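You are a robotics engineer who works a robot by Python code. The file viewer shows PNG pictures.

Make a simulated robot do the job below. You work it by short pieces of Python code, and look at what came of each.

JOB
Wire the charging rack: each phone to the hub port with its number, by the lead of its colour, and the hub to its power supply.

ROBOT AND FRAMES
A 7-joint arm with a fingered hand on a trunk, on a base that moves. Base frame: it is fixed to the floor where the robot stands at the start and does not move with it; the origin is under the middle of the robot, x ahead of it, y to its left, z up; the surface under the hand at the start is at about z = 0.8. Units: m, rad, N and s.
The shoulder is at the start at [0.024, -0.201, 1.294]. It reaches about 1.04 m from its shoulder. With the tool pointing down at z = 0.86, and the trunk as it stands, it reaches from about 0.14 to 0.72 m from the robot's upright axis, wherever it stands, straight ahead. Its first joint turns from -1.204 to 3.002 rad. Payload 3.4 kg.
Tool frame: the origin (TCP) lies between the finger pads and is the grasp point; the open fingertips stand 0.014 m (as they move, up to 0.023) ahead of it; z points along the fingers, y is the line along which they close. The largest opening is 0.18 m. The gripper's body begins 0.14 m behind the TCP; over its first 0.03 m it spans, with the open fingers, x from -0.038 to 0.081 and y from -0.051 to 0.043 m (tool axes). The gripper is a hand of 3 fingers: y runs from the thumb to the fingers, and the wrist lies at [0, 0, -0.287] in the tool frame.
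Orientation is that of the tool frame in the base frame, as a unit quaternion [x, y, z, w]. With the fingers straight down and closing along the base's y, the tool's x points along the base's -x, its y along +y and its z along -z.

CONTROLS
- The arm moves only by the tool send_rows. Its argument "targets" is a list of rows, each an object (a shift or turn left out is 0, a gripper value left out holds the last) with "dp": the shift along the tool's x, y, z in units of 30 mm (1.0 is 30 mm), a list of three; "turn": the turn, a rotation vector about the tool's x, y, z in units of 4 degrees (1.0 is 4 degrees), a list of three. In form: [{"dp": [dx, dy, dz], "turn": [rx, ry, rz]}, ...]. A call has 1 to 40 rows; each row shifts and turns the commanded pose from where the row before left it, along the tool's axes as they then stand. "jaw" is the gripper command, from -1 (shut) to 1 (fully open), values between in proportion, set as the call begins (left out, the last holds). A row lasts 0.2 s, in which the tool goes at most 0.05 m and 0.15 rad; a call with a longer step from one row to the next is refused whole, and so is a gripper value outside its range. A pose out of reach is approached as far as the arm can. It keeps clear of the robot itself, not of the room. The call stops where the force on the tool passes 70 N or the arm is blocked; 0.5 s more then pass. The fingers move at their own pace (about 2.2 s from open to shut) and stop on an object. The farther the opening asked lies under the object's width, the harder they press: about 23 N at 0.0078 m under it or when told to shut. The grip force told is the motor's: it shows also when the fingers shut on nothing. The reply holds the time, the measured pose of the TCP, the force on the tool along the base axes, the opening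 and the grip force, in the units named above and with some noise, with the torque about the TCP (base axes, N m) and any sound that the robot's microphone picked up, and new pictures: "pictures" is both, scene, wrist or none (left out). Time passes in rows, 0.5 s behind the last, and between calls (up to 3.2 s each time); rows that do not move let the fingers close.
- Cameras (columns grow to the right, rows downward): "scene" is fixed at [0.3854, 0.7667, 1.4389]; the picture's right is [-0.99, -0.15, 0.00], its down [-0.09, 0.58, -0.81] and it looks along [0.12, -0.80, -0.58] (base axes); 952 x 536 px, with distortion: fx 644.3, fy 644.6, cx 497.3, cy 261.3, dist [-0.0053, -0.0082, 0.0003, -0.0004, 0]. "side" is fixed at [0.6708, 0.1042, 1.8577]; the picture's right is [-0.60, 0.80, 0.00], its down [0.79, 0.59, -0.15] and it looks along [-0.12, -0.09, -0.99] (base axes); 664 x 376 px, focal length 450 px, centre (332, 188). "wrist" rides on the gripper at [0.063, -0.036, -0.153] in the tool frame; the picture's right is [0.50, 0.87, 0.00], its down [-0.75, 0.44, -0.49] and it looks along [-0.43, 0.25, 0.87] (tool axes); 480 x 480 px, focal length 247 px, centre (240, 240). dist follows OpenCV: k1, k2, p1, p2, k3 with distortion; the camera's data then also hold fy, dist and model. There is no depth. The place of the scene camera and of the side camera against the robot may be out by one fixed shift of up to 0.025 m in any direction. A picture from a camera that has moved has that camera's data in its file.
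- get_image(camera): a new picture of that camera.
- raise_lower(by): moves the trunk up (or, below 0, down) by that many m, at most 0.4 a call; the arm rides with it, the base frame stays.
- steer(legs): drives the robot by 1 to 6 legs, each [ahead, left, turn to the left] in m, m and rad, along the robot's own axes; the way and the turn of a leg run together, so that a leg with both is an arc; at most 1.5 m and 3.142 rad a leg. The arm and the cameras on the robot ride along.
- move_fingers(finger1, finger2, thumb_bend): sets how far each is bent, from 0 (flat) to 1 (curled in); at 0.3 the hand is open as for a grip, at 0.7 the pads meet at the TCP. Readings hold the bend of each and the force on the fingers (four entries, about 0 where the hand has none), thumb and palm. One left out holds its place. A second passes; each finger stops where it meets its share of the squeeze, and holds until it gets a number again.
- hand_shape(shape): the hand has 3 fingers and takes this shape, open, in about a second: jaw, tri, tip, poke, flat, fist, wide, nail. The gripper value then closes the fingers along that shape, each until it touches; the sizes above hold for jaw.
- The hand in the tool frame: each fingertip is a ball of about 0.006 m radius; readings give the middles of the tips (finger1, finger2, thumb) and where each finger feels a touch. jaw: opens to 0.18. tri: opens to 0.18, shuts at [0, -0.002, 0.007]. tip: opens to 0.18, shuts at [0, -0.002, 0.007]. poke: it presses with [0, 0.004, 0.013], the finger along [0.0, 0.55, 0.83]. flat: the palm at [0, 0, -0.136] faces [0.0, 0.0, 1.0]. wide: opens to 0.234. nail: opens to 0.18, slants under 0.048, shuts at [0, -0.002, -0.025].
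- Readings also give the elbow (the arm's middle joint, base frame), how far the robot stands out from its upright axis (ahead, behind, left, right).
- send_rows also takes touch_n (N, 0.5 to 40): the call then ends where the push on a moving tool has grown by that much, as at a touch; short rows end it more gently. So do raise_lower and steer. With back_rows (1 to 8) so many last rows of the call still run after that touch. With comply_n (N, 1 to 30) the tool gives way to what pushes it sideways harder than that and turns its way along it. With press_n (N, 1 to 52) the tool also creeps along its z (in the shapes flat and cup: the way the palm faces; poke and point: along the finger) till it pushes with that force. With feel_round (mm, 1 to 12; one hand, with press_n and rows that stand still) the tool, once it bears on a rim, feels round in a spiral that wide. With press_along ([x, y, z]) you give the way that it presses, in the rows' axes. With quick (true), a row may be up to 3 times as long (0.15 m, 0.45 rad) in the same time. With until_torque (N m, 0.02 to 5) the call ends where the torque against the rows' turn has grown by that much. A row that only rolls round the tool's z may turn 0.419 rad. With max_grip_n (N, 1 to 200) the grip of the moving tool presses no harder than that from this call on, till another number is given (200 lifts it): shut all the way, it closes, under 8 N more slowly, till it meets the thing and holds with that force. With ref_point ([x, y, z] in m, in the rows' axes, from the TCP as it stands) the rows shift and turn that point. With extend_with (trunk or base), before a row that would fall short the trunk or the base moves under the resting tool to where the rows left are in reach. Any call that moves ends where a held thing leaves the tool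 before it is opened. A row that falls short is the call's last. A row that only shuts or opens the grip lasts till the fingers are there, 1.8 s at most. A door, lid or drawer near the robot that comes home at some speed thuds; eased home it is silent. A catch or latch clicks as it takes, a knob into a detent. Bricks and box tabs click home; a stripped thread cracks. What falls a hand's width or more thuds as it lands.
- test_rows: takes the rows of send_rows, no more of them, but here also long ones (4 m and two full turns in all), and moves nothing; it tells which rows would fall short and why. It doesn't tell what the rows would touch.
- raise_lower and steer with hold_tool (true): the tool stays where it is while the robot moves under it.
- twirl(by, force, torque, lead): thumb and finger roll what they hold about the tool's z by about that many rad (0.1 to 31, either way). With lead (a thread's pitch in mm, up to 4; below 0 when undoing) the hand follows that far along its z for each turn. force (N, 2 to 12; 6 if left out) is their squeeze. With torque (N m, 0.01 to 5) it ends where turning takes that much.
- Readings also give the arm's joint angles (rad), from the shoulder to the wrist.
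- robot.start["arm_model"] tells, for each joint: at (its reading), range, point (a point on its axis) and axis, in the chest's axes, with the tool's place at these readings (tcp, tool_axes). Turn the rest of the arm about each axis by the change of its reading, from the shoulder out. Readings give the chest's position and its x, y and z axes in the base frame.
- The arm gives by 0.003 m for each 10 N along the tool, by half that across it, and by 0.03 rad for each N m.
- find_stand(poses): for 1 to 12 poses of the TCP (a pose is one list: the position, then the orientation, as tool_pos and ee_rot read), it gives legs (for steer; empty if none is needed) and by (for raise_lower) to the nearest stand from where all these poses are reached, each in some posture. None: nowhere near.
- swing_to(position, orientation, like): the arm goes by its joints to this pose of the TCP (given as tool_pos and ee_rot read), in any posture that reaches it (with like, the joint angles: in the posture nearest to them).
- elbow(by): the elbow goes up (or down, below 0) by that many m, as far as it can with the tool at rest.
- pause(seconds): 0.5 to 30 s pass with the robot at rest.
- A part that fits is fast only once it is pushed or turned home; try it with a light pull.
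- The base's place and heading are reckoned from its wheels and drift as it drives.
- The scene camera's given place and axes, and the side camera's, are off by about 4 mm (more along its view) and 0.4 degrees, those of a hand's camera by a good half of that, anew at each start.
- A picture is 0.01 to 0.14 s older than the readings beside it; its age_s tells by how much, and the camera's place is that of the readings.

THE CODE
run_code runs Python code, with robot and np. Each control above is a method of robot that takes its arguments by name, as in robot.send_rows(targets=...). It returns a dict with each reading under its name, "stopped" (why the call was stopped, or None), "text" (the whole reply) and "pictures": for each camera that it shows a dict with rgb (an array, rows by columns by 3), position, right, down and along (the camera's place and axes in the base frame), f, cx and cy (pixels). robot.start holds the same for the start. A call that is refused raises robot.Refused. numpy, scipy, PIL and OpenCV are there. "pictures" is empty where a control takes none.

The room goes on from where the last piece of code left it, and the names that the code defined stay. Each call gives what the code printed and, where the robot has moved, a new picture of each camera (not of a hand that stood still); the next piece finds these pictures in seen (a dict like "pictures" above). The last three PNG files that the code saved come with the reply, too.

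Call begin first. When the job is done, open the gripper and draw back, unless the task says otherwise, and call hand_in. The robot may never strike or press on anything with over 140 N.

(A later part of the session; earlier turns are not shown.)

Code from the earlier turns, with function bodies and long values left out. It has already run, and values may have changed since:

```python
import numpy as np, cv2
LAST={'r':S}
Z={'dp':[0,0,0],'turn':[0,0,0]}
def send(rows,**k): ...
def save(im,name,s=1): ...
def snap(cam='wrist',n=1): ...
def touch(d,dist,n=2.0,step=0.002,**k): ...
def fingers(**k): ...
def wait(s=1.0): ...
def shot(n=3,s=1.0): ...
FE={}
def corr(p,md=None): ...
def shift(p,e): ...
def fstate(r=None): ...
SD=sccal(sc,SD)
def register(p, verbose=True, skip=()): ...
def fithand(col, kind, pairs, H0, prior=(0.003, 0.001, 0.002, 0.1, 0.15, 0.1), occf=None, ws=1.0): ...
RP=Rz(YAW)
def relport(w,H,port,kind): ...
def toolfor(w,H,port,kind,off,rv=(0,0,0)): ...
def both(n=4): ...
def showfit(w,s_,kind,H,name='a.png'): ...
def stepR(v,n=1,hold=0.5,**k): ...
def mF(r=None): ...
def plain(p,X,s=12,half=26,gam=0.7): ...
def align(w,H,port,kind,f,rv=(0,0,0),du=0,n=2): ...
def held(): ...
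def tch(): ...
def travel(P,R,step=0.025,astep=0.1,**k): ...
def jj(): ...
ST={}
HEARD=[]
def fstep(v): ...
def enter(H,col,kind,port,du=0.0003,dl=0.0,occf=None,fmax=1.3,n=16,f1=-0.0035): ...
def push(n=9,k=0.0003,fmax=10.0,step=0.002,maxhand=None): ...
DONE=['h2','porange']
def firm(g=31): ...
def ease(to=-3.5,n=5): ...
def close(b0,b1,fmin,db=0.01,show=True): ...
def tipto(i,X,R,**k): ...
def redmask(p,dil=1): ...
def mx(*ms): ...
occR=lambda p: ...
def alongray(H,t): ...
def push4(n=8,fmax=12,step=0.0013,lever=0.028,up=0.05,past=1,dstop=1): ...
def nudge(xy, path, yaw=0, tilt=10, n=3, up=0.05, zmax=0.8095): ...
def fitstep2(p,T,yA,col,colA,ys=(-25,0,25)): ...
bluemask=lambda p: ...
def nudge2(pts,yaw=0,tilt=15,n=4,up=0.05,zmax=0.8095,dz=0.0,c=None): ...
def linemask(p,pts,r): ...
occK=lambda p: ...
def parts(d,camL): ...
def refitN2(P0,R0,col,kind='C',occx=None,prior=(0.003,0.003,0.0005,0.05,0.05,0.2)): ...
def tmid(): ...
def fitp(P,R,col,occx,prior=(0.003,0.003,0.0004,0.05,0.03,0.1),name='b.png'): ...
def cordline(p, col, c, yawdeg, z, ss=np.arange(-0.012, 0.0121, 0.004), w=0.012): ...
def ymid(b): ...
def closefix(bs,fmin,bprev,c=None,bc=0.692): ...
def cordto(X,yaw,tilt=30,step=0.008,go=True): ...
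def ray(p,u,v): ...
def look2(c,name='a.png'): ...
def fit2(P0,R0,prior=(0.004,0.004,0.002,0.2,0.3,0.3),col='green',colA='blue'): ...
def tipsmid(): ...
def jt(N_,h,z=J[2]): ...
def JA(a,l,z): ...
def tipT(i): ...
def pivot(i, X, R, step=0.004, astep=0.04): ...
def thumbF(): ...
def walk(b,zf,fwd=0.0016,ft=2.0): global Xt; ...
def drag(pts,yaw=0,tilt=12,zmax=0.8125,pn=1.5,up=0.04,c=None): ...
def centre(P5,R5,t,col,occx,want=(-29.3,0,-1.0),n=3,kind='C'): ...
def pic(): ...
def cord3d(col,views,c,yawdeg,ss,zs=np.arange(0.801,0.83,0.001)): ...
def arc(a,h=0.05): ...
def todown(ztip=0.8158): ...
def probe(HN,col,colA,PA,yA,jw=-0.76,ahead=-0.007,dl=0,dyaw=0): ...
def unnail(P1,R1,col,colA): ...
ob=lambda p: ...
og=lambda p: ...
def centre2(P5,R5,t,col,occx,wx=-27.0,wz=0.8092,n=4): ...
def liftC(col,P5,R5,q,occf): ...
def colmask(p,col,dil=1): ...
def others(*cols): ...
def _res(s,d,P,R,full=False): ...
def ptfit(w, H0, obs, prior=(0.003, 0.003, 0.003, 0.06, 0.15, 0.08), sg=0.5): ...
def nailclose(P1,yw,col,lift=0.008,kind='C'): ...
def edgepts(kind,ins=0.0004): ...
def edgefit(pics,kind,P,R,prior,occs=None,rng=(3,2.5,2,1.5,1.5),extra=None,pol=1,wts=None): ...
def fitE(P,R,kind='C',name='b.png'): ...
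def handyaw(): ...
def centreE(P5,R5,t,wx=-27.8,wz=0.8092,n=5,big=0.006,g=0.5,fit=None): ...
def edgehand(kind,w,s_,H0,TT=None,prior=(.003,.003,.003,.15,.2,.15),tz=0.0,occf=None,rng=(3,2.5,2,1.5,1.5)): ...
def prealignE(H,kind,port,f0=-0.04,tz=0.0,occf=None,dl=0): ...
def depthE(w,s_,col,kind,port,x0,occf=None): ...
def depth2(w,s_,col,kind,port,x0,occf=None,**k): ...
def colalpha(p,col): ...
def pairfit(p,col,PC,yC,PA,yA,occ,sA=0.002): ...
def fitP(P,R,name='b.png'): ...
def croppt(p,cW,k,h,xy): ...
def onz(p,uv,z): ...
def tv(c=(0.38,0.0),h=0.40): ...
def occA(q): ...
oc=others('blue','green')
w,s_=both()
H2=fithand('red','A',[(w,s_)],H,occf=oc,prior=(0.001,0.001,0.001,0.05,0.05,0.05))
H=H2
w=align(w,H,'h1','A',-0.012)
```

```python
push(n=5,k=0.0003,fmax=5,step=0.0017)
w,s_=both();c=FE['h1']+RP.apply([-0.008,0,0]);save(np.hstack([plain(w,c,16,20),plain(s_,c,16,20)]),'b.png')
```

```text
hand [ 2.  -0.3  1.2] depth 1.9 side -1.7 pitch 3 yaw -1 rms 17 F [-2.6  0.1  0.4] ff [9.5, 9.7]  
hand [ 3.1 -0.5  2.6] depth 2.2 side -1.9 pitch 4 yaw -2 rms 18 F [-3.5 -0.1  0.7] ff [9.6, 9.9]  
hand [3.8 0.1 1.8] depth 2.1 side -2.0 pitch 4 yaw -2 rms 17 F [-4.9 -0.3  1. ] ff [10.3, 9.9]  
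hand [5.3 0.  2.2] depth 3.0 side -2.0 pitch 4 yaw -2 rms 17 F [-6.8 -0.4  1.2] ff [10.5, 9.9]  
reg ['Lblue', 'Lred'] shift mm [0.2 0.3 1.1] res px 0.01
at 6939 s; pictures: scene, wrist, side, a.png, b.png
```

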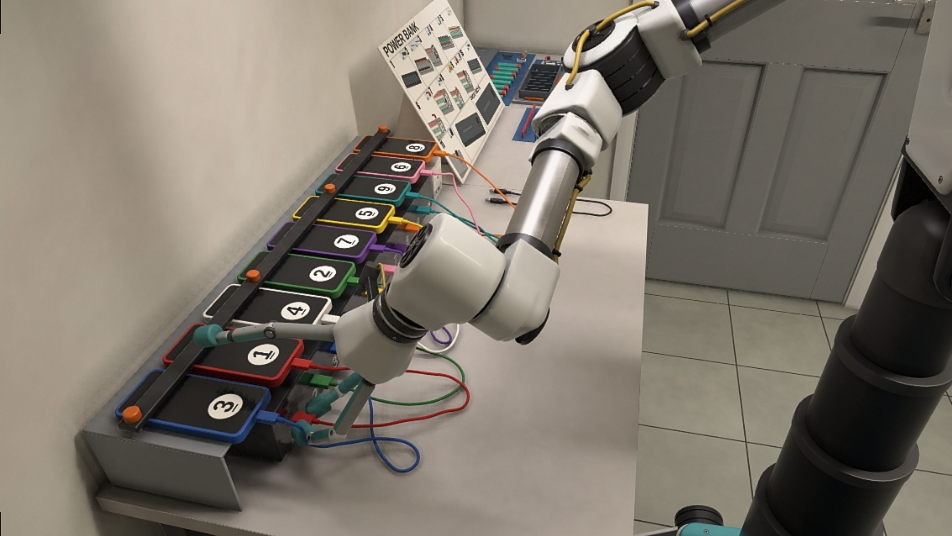

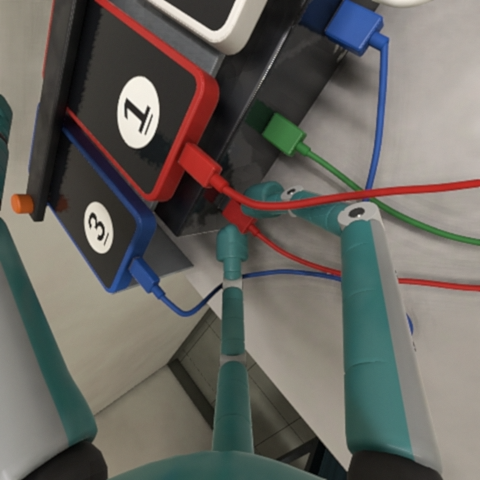

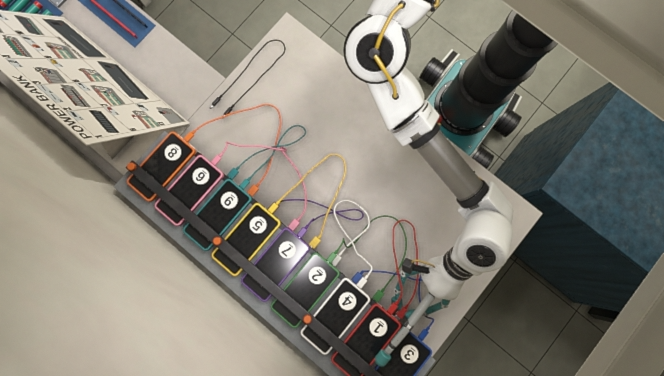

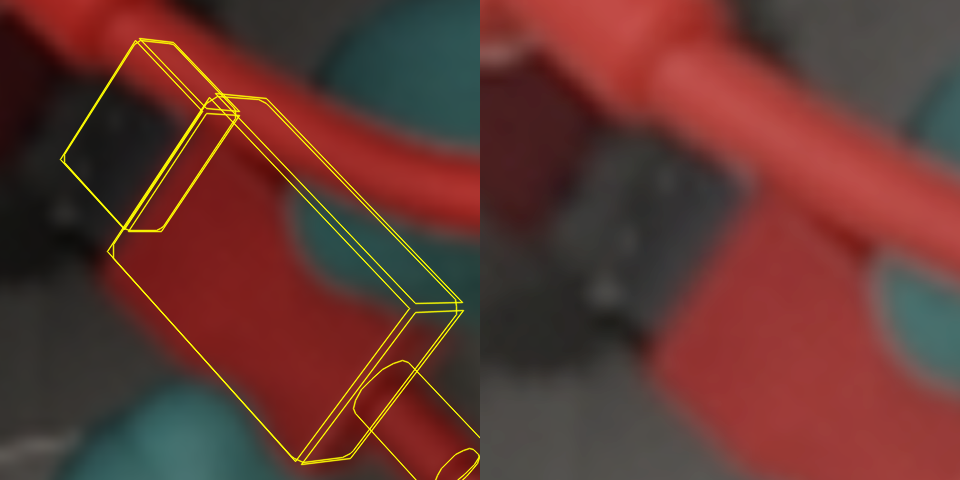

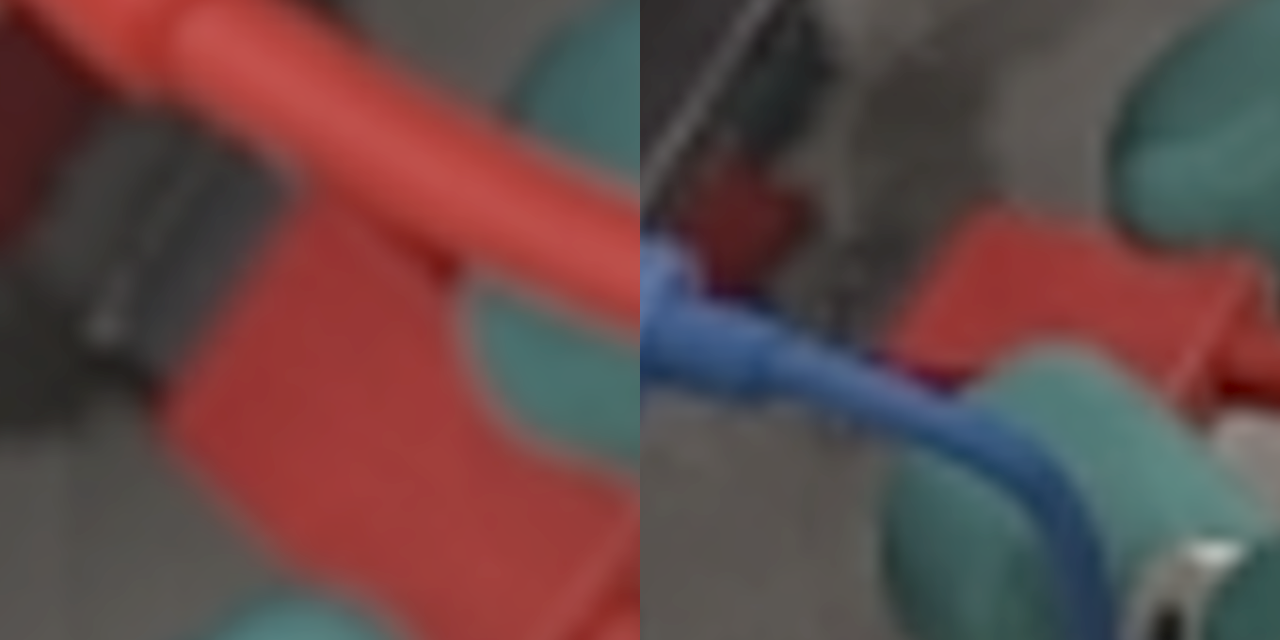

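```python
firm()
push(n=6,k=0.00025,fmax=12.5,step=0.002,maxhand=0.0165)
print(HEARD[-2:])
w,s_=both();c=FE['h1']+RP.apply([-0.008,0,0]);save(np.hstack([plain(w,c,16,20),plain(s_,c,16,20)]),'b.png')
```

```text
tips [[11.5, 2.4, 4.3], [-10.6, 1.9, 4.8], [0.5, -137.9, -14.4]] f 10.6 9.8 0.0 g 9.8 w 0.1274 F [-6.85, -0.33, 0.97] z 0.8502
hand [6.5 0.4 2.6] depth 3.7 side -2.2 pitch 6 yaw -3 rms 18 F [-8.2 -0.5  1.4] ff [11.0, 9.9]  
hand [7.9 1.  2. ] depth 3.6 side -2.2 pitch 7 yaw -2 rms 17 F [-10.2  -1.    2.2] ff [11.3, 10.0]  
hand [9.7 0.6 2.3] depth 4.3 side -2.1 pitch 6 yaw -2 rms 17 F [-10.2   0.1   1.7] ff [11.0, 10.4]  
hand [13.8 -0.3  2.9] depth 10.0 side -0.3 pitch -3 yaw 4 rms 19 F [-6.6  0.8  1.6] ff [8.4, 11.7]  
hand [14.5 -0.2  3.2] depth 4.3 side 0.4 pitch -1 yaw 9 rms 19 F [-7.2  0.6  1.4] ff [9.1, 11.7]  
hand [16.6 -0.   2.9] depth 4.6 side 0.4 pitch -3 yaw 8 rms 18 F [-9.5  0.1  3.6] ff [9.9, 12.4]  
[(6478.9, 'snap'), (6836.4, 'snap')]
reg ['Lblue', 'Lred'] shift mm [-0.5  2.  -0.1] res px 0.03
at 6950 s; pictures: scene, wrist, side, a.png, b.png
```

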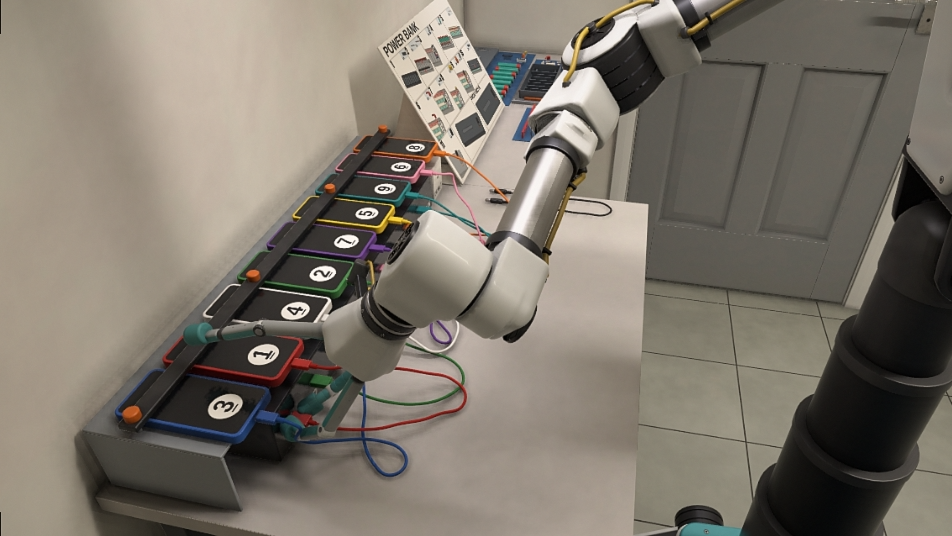

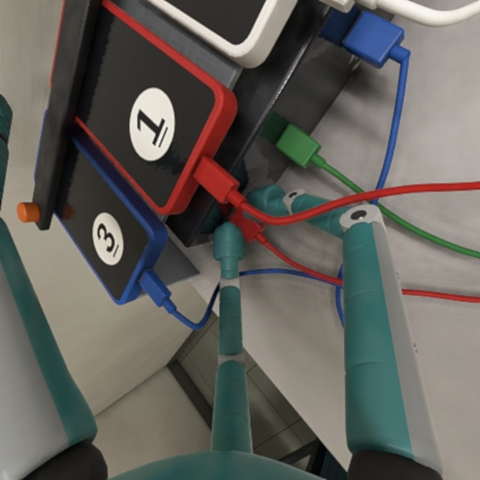

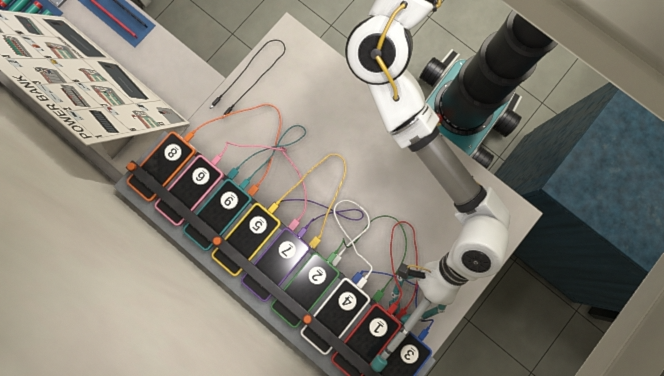

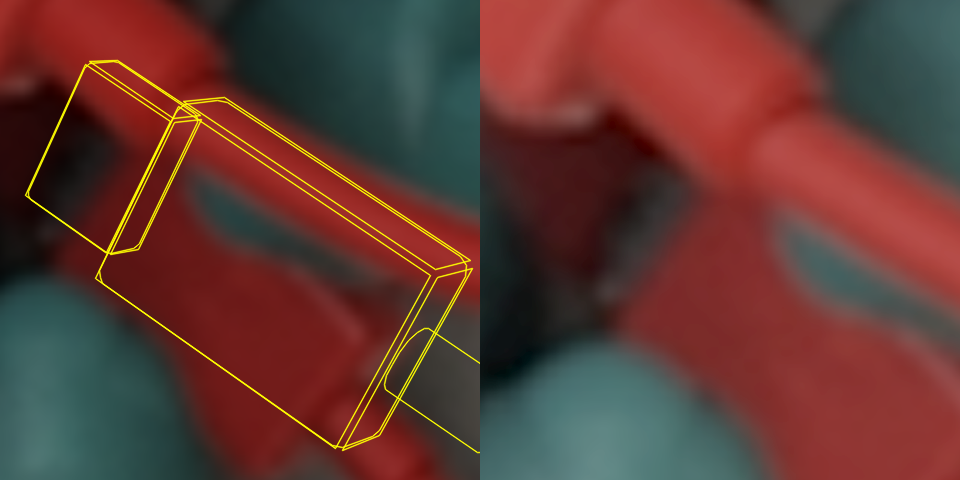

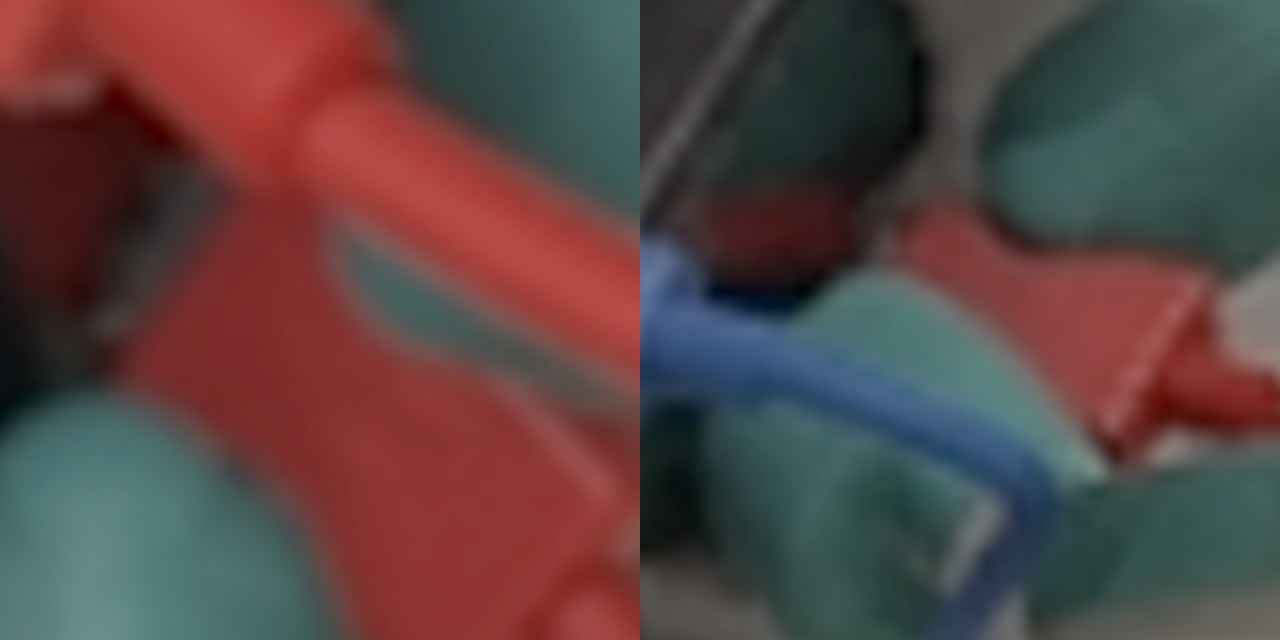

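```python
ease(to=-2.0,n=6);fstate();tch()
w,s_=both();c=FE['h1']+RP.apply([-0.008,0,0]);save(np.hstack([plain(w,c,16,20),plain(s_,c,16,20)]),'b.png')
Pt,Rt=w['tool'];T=np.array(LAST['r']['fingertips']);print((RP.inv().apply(Pt+Rt.apply(T[:2])-FE['h1'])*1e3).round(1))
```

```text
F [-5.9  0.6  1.5] [9.2, 11.4]
  F [-2.6  0.9  0.4] [8.4, 11.0]
  F [-0.9  1.   1.3] [8.7, 10.8]
tips [[10.4, 2.8, 4.1], [-10.9, -2.9, 4.3], [0.5, -137.9, -14.4]] f 8.7 10.8 0.0 g 10.0 w 0.1276 F [-1.39, 0.87, 1.1] z 0.8498
   touch [[6.9, 2.6, 4.9], [-7.9, -1.1, 9.7]] below centre [0.5 5.4] tip z [0.8447 0.8483]
reg ['Lblue', 'Lred'] shift mm [1.2 0.5 0.9] res px 0.04
[[-13.1 -11.4   5.7]
 [ -9.4  10.    9.3]]
at 6957 s; pictures: scene, wrist, side, b.png
```

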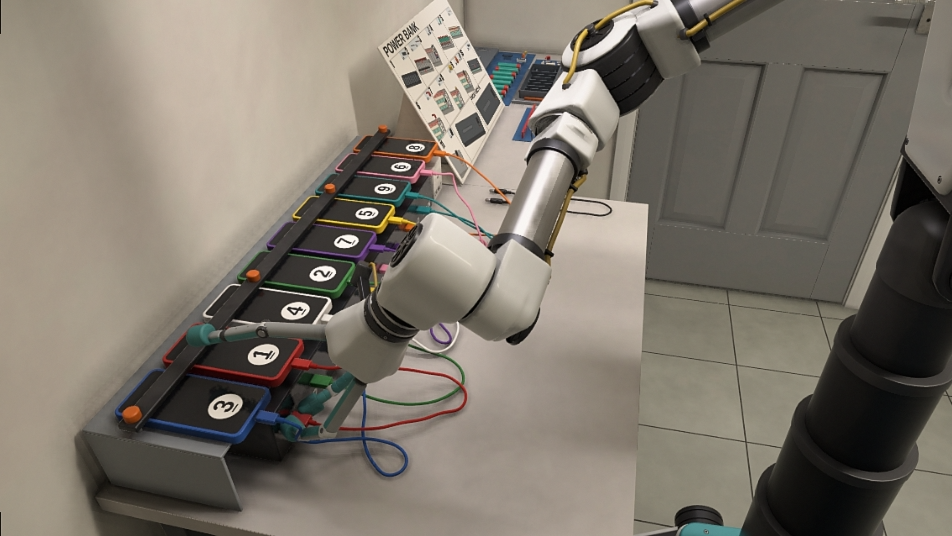

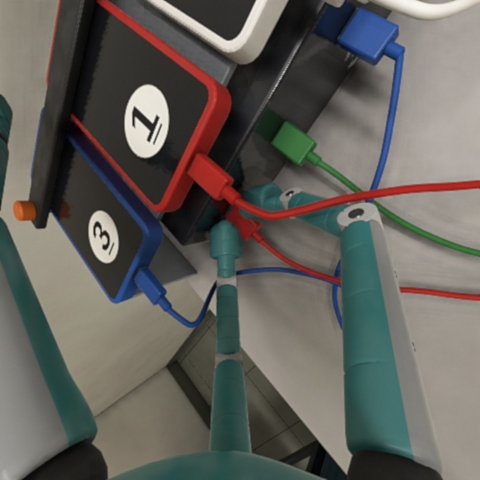

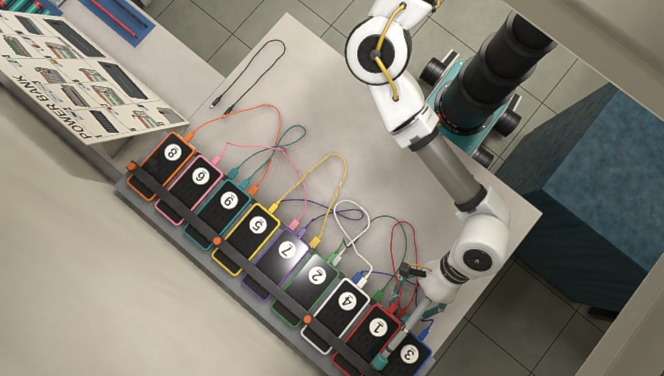

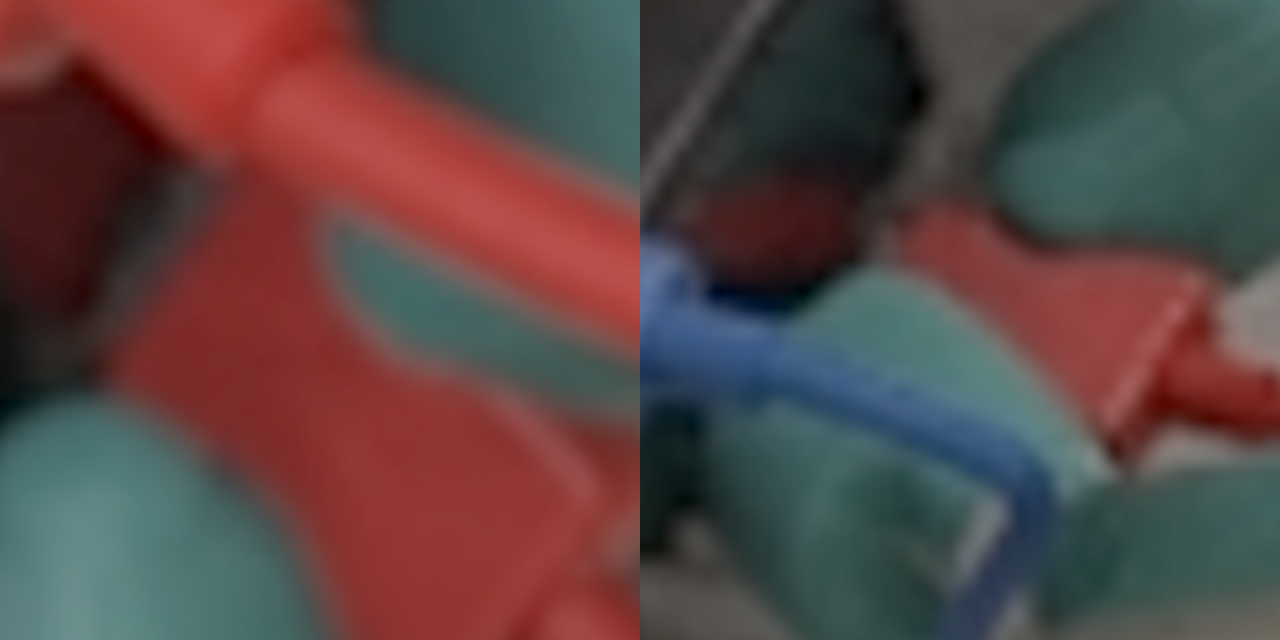

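```python
fingers(finger1=0.65,finger2=0.65);fingers(finger1=0.65,finger2=0.65);fstate()
def tipsP(port):
    w=register(corr(shot(2,0.6)),False);Pt,Rt=w['tool'];T=np.array(LAST['r']['fingertips']);t=RP.inv().apply(Pt+Rt.apply(T[:2])-FE[port]);print('tips',(t*1e3).round(1).tolist());return t,w
t,w=tipsP('h1')
v=RP.apply([-0.034-t[:,0].mean(),-t[:,1].mean(),0]);r=touch(v,np.linalg.norm(v),n=2.0,step=0.003);print(r['stopped'])
t,w=tipsP('h1');s_=shift(snap('scene',4),SD);c=FE['h1']+RP.apply([-0.014,0,0]);save(np.hstack([plain(w,c,12,26),plain(s_,c,12,26)]),'b.png')
```

```text
tips [[14.7, 9.2, 6.7], [-14.8, 8.4, 8.2], [0.5, -137.9, -14.4]] f 0.0 0.0 0.0 g 0.0 w 0.1338 F [-0.5, 0.3, 0.14] z 0.8496
tips [[-15.5, -16.0, -0.5], [-15.1, 13.5, -0.8]]
None
tips [[-31.9, -14.4, -1.0], [-31.5, 15.1, -1.3]]
at 6962 s; pictures: scene, wrist, side, b.png
```

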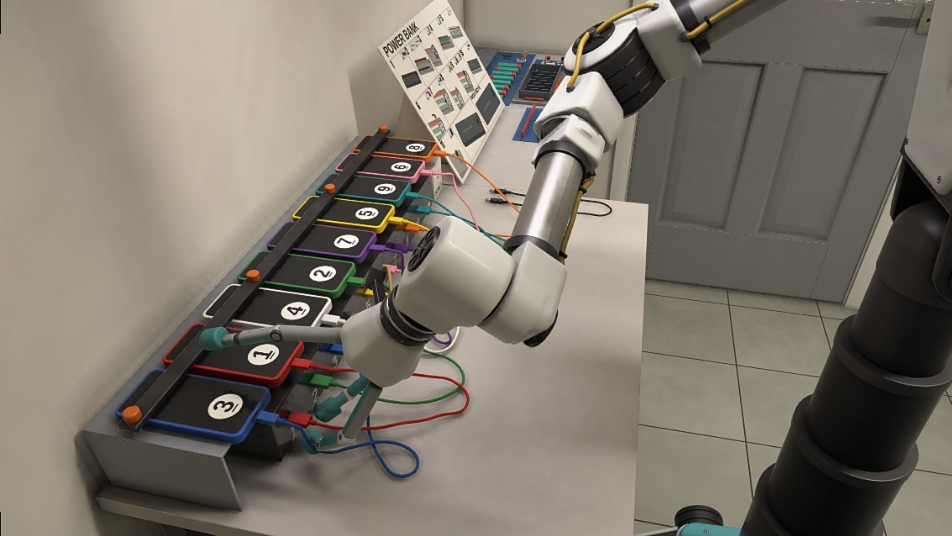

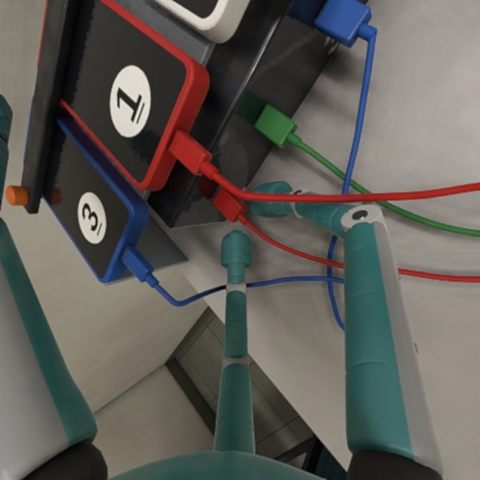

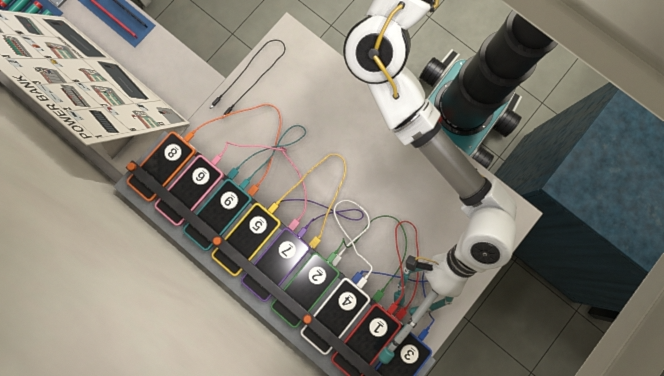

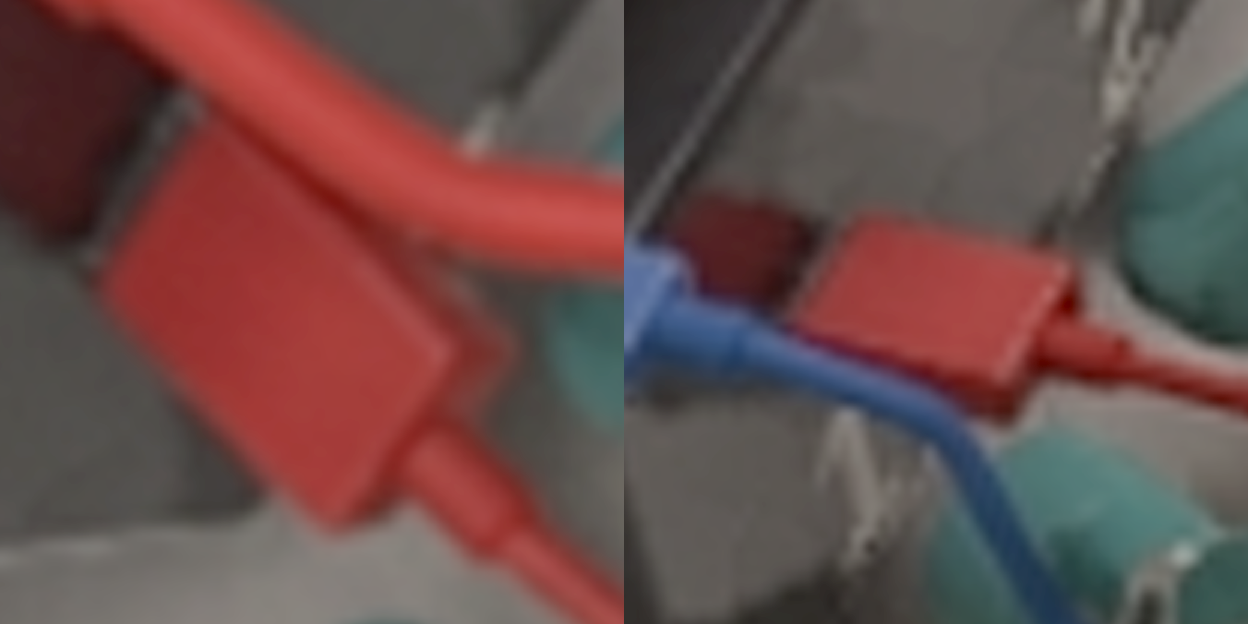

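```python
stepR([-0.004,0,-0.0015]);t,w=tipsP('h1')
ST['F0']=mF(wait(0.8));n0=len(HEARD)
send([Z],max_grip_n=31);fingers(finger1=0.665,finger2=0.665);fingers(thumb_bend=0.0)
close(0.675,0.70,1.5,db=0.007);t,w=tipsP('h1');print((mF(wait(0.6))-ST['F0']).round(1))
s_=shift(snap('scene',4),SD);c=FE['h1']+RP.apply([-0.014,0,0]);save(np.hstack([plain(w,c,12,26),plain(s_,c,12,26)]),'b.png')
```

```text
tips [[-37.3, -15.8, -2.1], [-37.9, 14.4, -1.9]]
0.675 [[12.4, 7.8, 6.9], [-12.0, 6.0, 7.0]] [0.1, 0.1] [0.67, 0.67] [0.8376 0.8389]
0.682 [[10.2, 6.1, 6.3], [-8.6, 4.8, 7.7]] [0.1, 0.0] [0.68, 0.68] [0.8392 0.8391]
0.689 [[10.2, 6.1, 6.3], [-8.6, 4.8, 7.7]] [0.1, 0.0] [0.68, 0.68] [0.8392 0.8391]
0.696 [[6.9, 4.3, 7.7], [-9.1, 3.0, 6.6]] [2.0, 1.6] [0.69, 0.69] [0.8391 0.841 ]
tips [[-33.1, -6.8, 0.7], [-33.8, 8.2, 2.1]]
[-1.3  0.8 -0.1]
at 6972 s; pictures: scene, wrist, side, b.png
```

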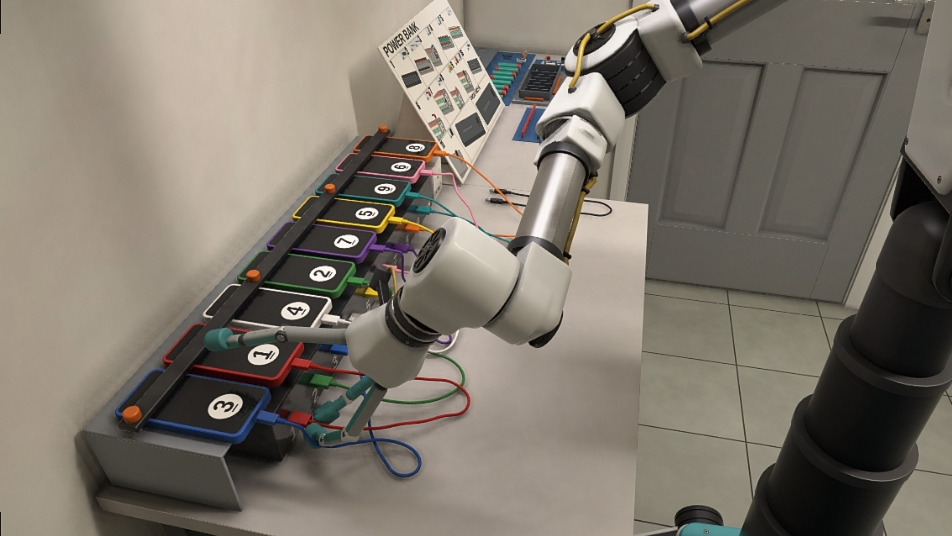

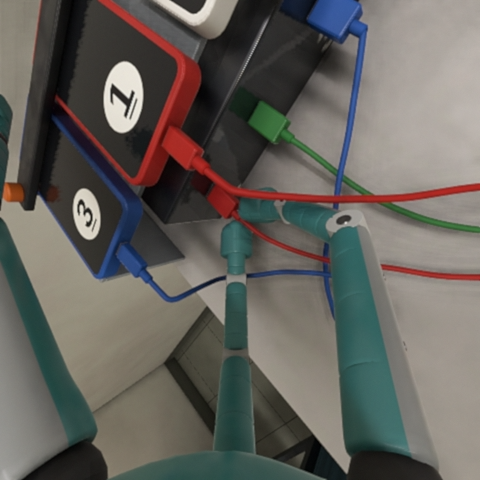

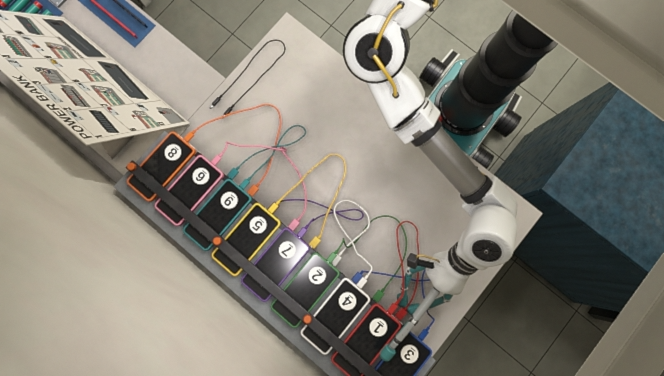

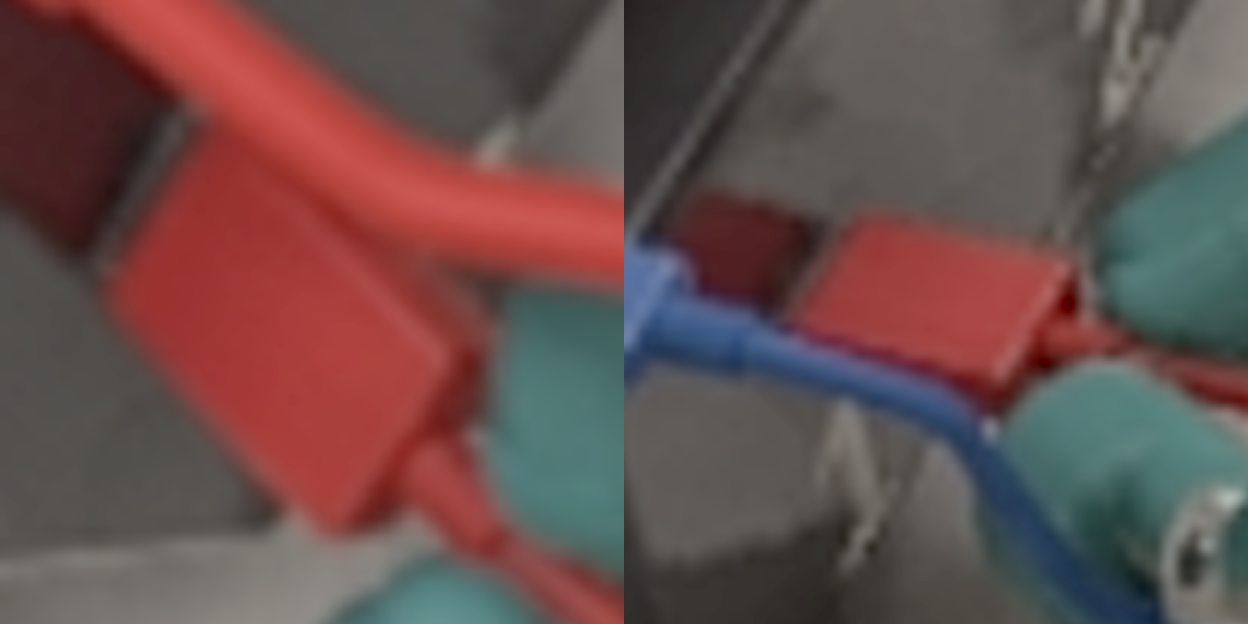

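```python
def pushR(port,n=8,fmax=13,step=0.0015,past=1,maxf=-0.026):
    F=mF()-ST['F0'];n0=len(HEARD);sn=None
    for i in range(n):
        F=RP.inv().apply(F)
        F=fstep(np.array([step,np.clip(0.0004*F[1],-0.0008,0.0008),np.clip(0.0004*F[2],-0.0008,0.0008)]));t,w=tipsP(port)
        if len(HEARD)>n0 and sn is None: sn=i
        if (sn is not None and i>=sn+past) or F[0]<-fmax or t[:,0].mean()>maxf: break
    s_=shift(snap('scene',4),SD);c=FE[port]+RP.apply([-0.014,0,0]);save(np.hstack([plain(w,c,12,26),plain(s_,c,12,26)]),'b.png');print(HEARD[n0:])
pushR('h1',n=8,fmax=12,past=0)
```

```text
F [-2.6  0.3  0. ] [2.3, 1.8]
tips [[-32.3, -6.8, 0.0], [-32.6, 10.2, 1.2]]
  F [-3.3  0.2  0.2] [2.2, 2.2]
tips [[-32.6, -7.0, -0.5], [-33.0, 8.1, -0.3]]
  F [-3.5  0.6 -0.2] [2.3, 2.1]
tips [[-31.6, -6.9, -1.0], [-31.3, 8.9, -0.4]]
  F [-4.3  0.2 -0. ] [6.2, 0.9]
tips [[-29.8, -8.3, -0.9], [-30.3, 7.6, 0.4]]
   HEARD snap at 6979.8
  F [-4.6 -0.  -0.6] [3.8, 1.4]
tips [[-31.4, -9.0, -2.5], [-30.5, 9.0, -1.5]]
[(6979.8, 'snap')]
at 6980 s; pictures: scene, wrist, side, b.png
```

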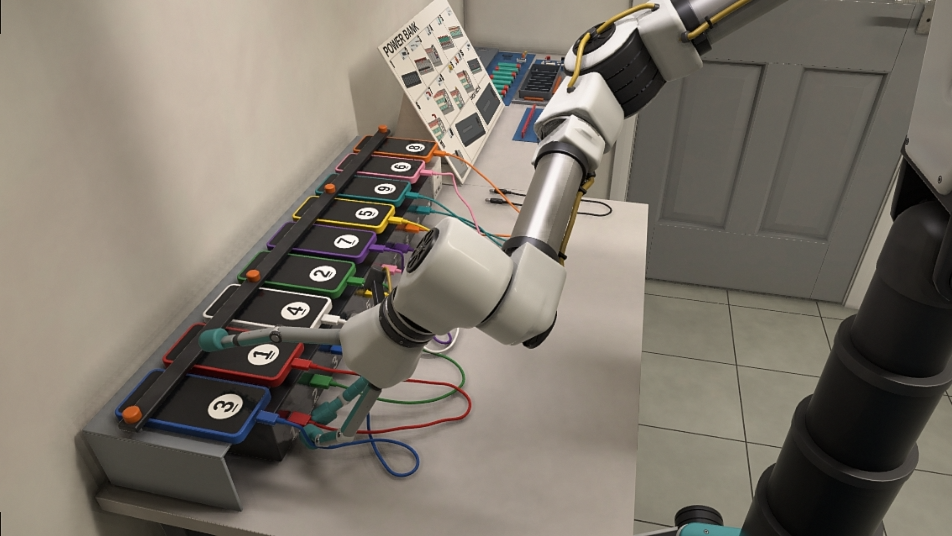

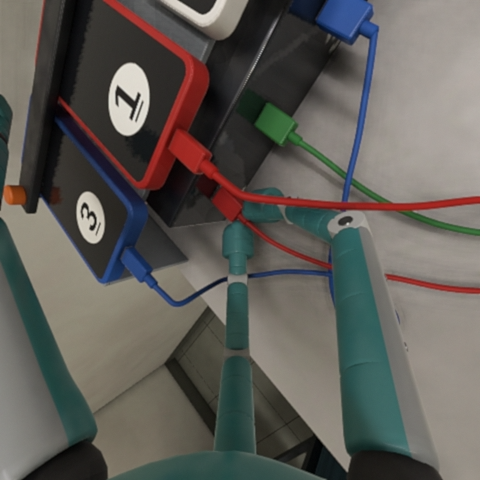

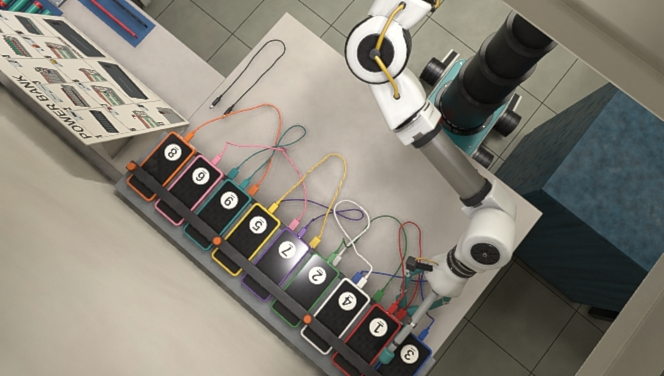

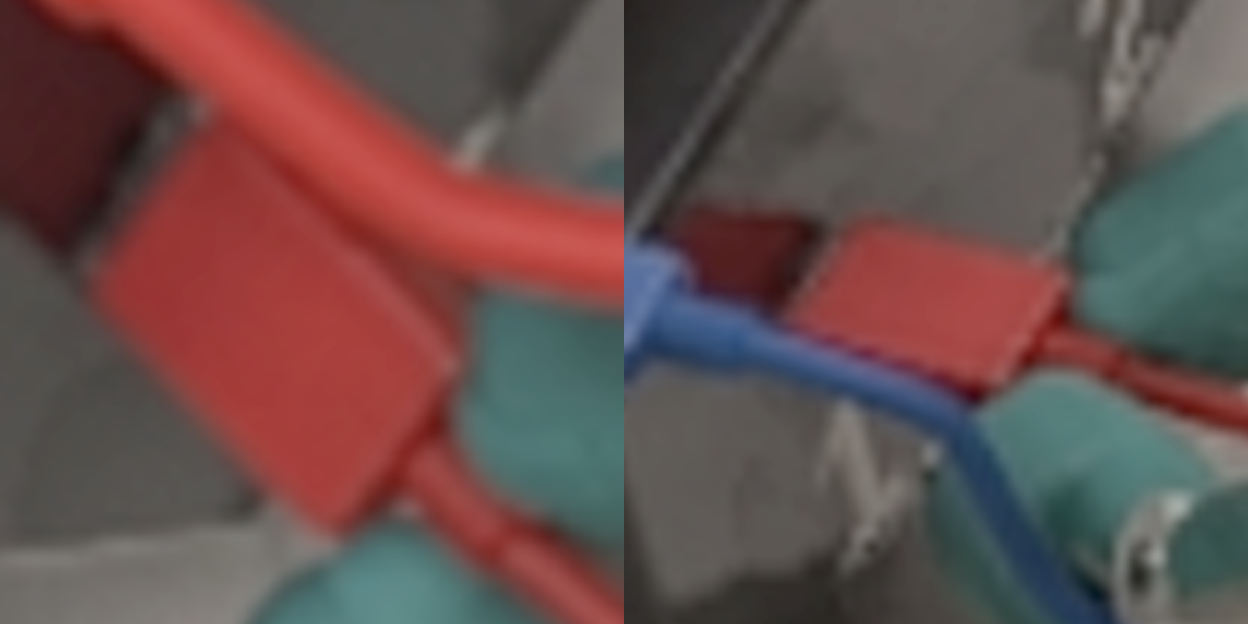

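```python
pushR('h1',n=5,fmax=10,past=9,maxf=-0.0255)
```

```text
F [-8.4 -0.8  0.2] [8.1, 2.8]
tips [[-29.2, -6.7, -0.2], [-29.3, 9.3, 0.5]]
  F [-7.3 -1.6  0.1] [7.8, 3.0]
tips [[-29.3, -8.0, 1.0], [-28.0, 7.7, 2.4]]
  F [-8.6 -0.9  0.4] [7.6, 3.3]
tips [[-28.9, -8.3, 1.1], [-29.9, 6.2, 1.8]]
  F [-9.8 -0.5  0.5] [7.1, 4.1]
tips [[-27.6, -9.1, 0.1], [-26.9, 5.9, 1.9]]
  F [-11.9  -0.5   0.6] [9.6, 5.6]
tips [[-26.9, -8.6, -1.0], [-27.7, 8.2, -0.1]]
[]
at 6990 s; pictures: scene, wrist, side, b.png
```

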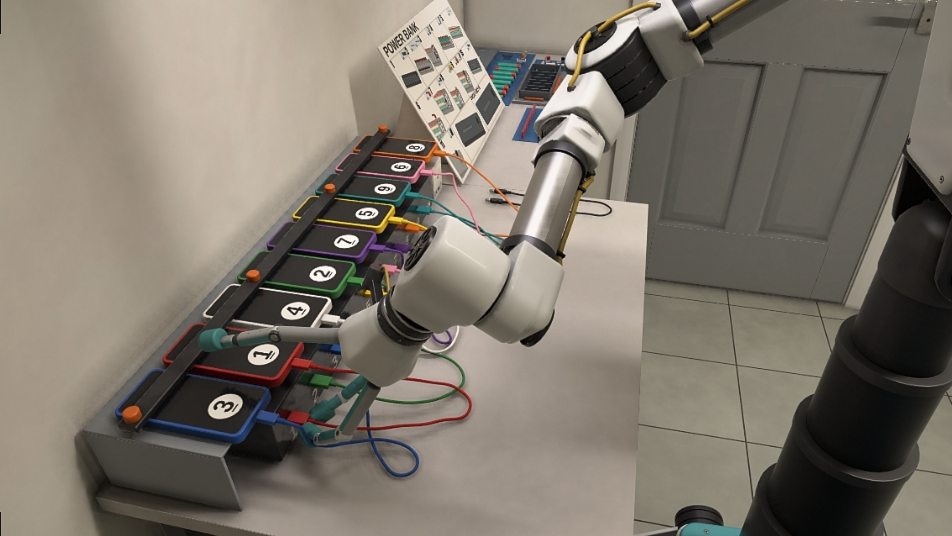

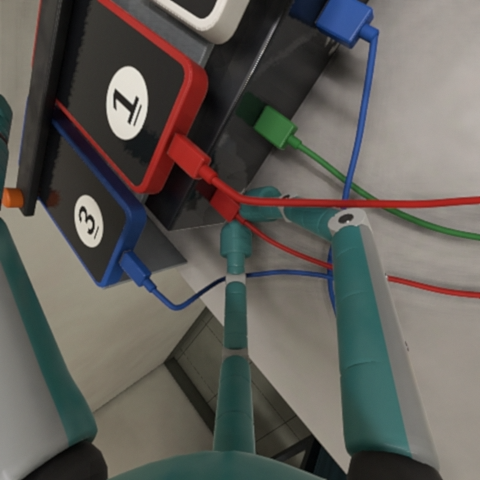

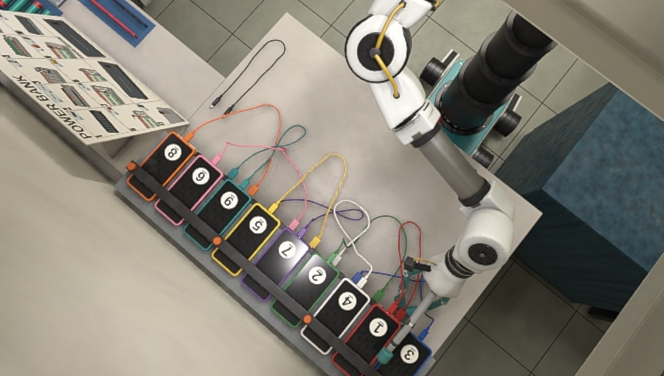

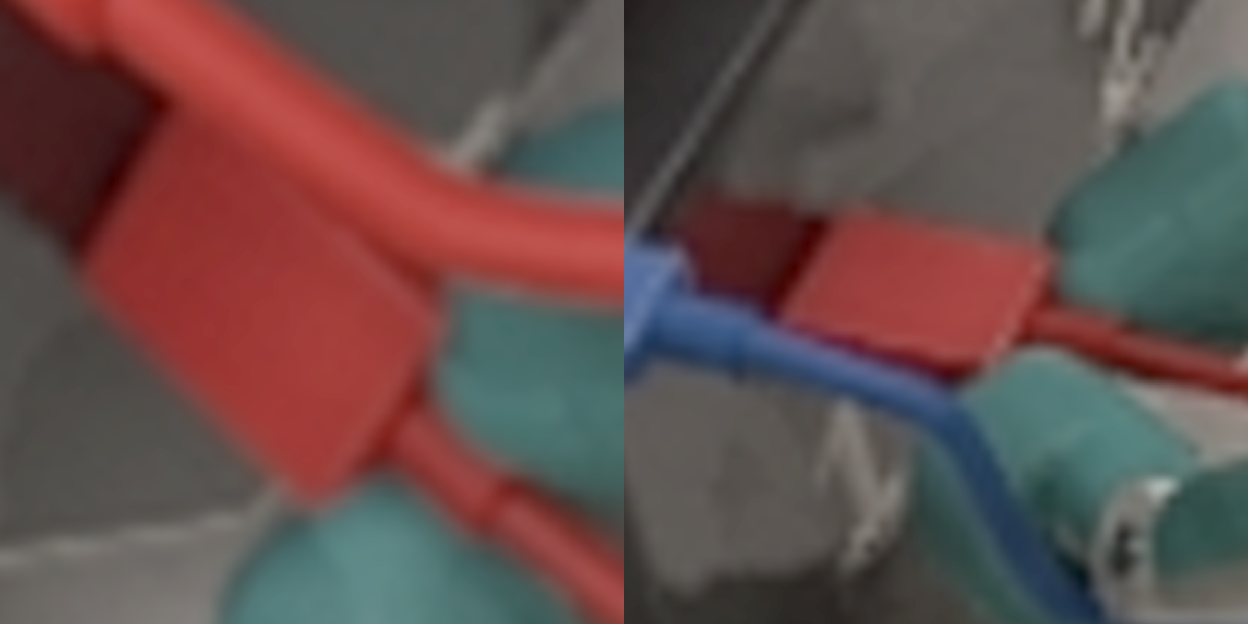

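```python
ease(n=7)
fingers(finger1=0.66,finger2=0.66);fingers(finger1=0.66,finger2=0.66);fstate()
for v in ([-0.004,0,0.010],[-0.012,-0.002,0.008],[-0.018,-0.004,0.010],[-0.025,0,0.015],[-0.025,0,0.03]):
    v=RP.apply(v);r=touch(v,np.linalg.norm(v),n=2.0,step=0.004);print(r['stopped'],(np.array(r['force'])-ST['F0']).round(1),r['finger forces'][:2])
    if r['stopped']: break
DONE.append('h1')
w,s_=both(5);save(np.vstack([np.hstack([plain(q_,FE[k]+RP.apply([-0.008,0,0]),12,20) for k in ('h1','pred','pblue')]) for q_ in (w,s_)]),'b.png')
```

```text
F [-13.9  -0.4  -0.4] [9.7, 6.2]
  F [-13.1  -0.4  -0.3] [9.3, 5.7]
  F [-11.2  -0.   -0.2] [7.9, 5.2]
  F [-9.9  0.3  0.1] [7.3, 4.6]
  F [-7.   0.4  0.2] [6.1, 3.5]
  F [-3.5  0.3  0.2] [0.0, 0.0]
tips [[13.0, 8.4, 7.2], [-12.6, 7.7, 6.0], [0.5, -137.9, -14.4]] f 0.1 0.0 0.0 g 0.1 w 0.1331 F [-0.03, -0.11, -0.05] z 0.8467
None [-0.6  0.2 -0.3] [0.0, 0.1]
None [-0.2  1.1 -1. ] [0.0, 0.0]
None [-0.1 -0.4  0.3] [0.1, 0.0]
None [-0.7 -0.1 -0.1] [0.0, 0.0]
None [-0.4  0.2 -0.5] [0.1, 0.0]
reg ['Lblue', 'Lred'] shift mm [-0.3  0.7  0.2] res px 0.01
at 7009 s; pictures: scene, wrist, side, b.png
```

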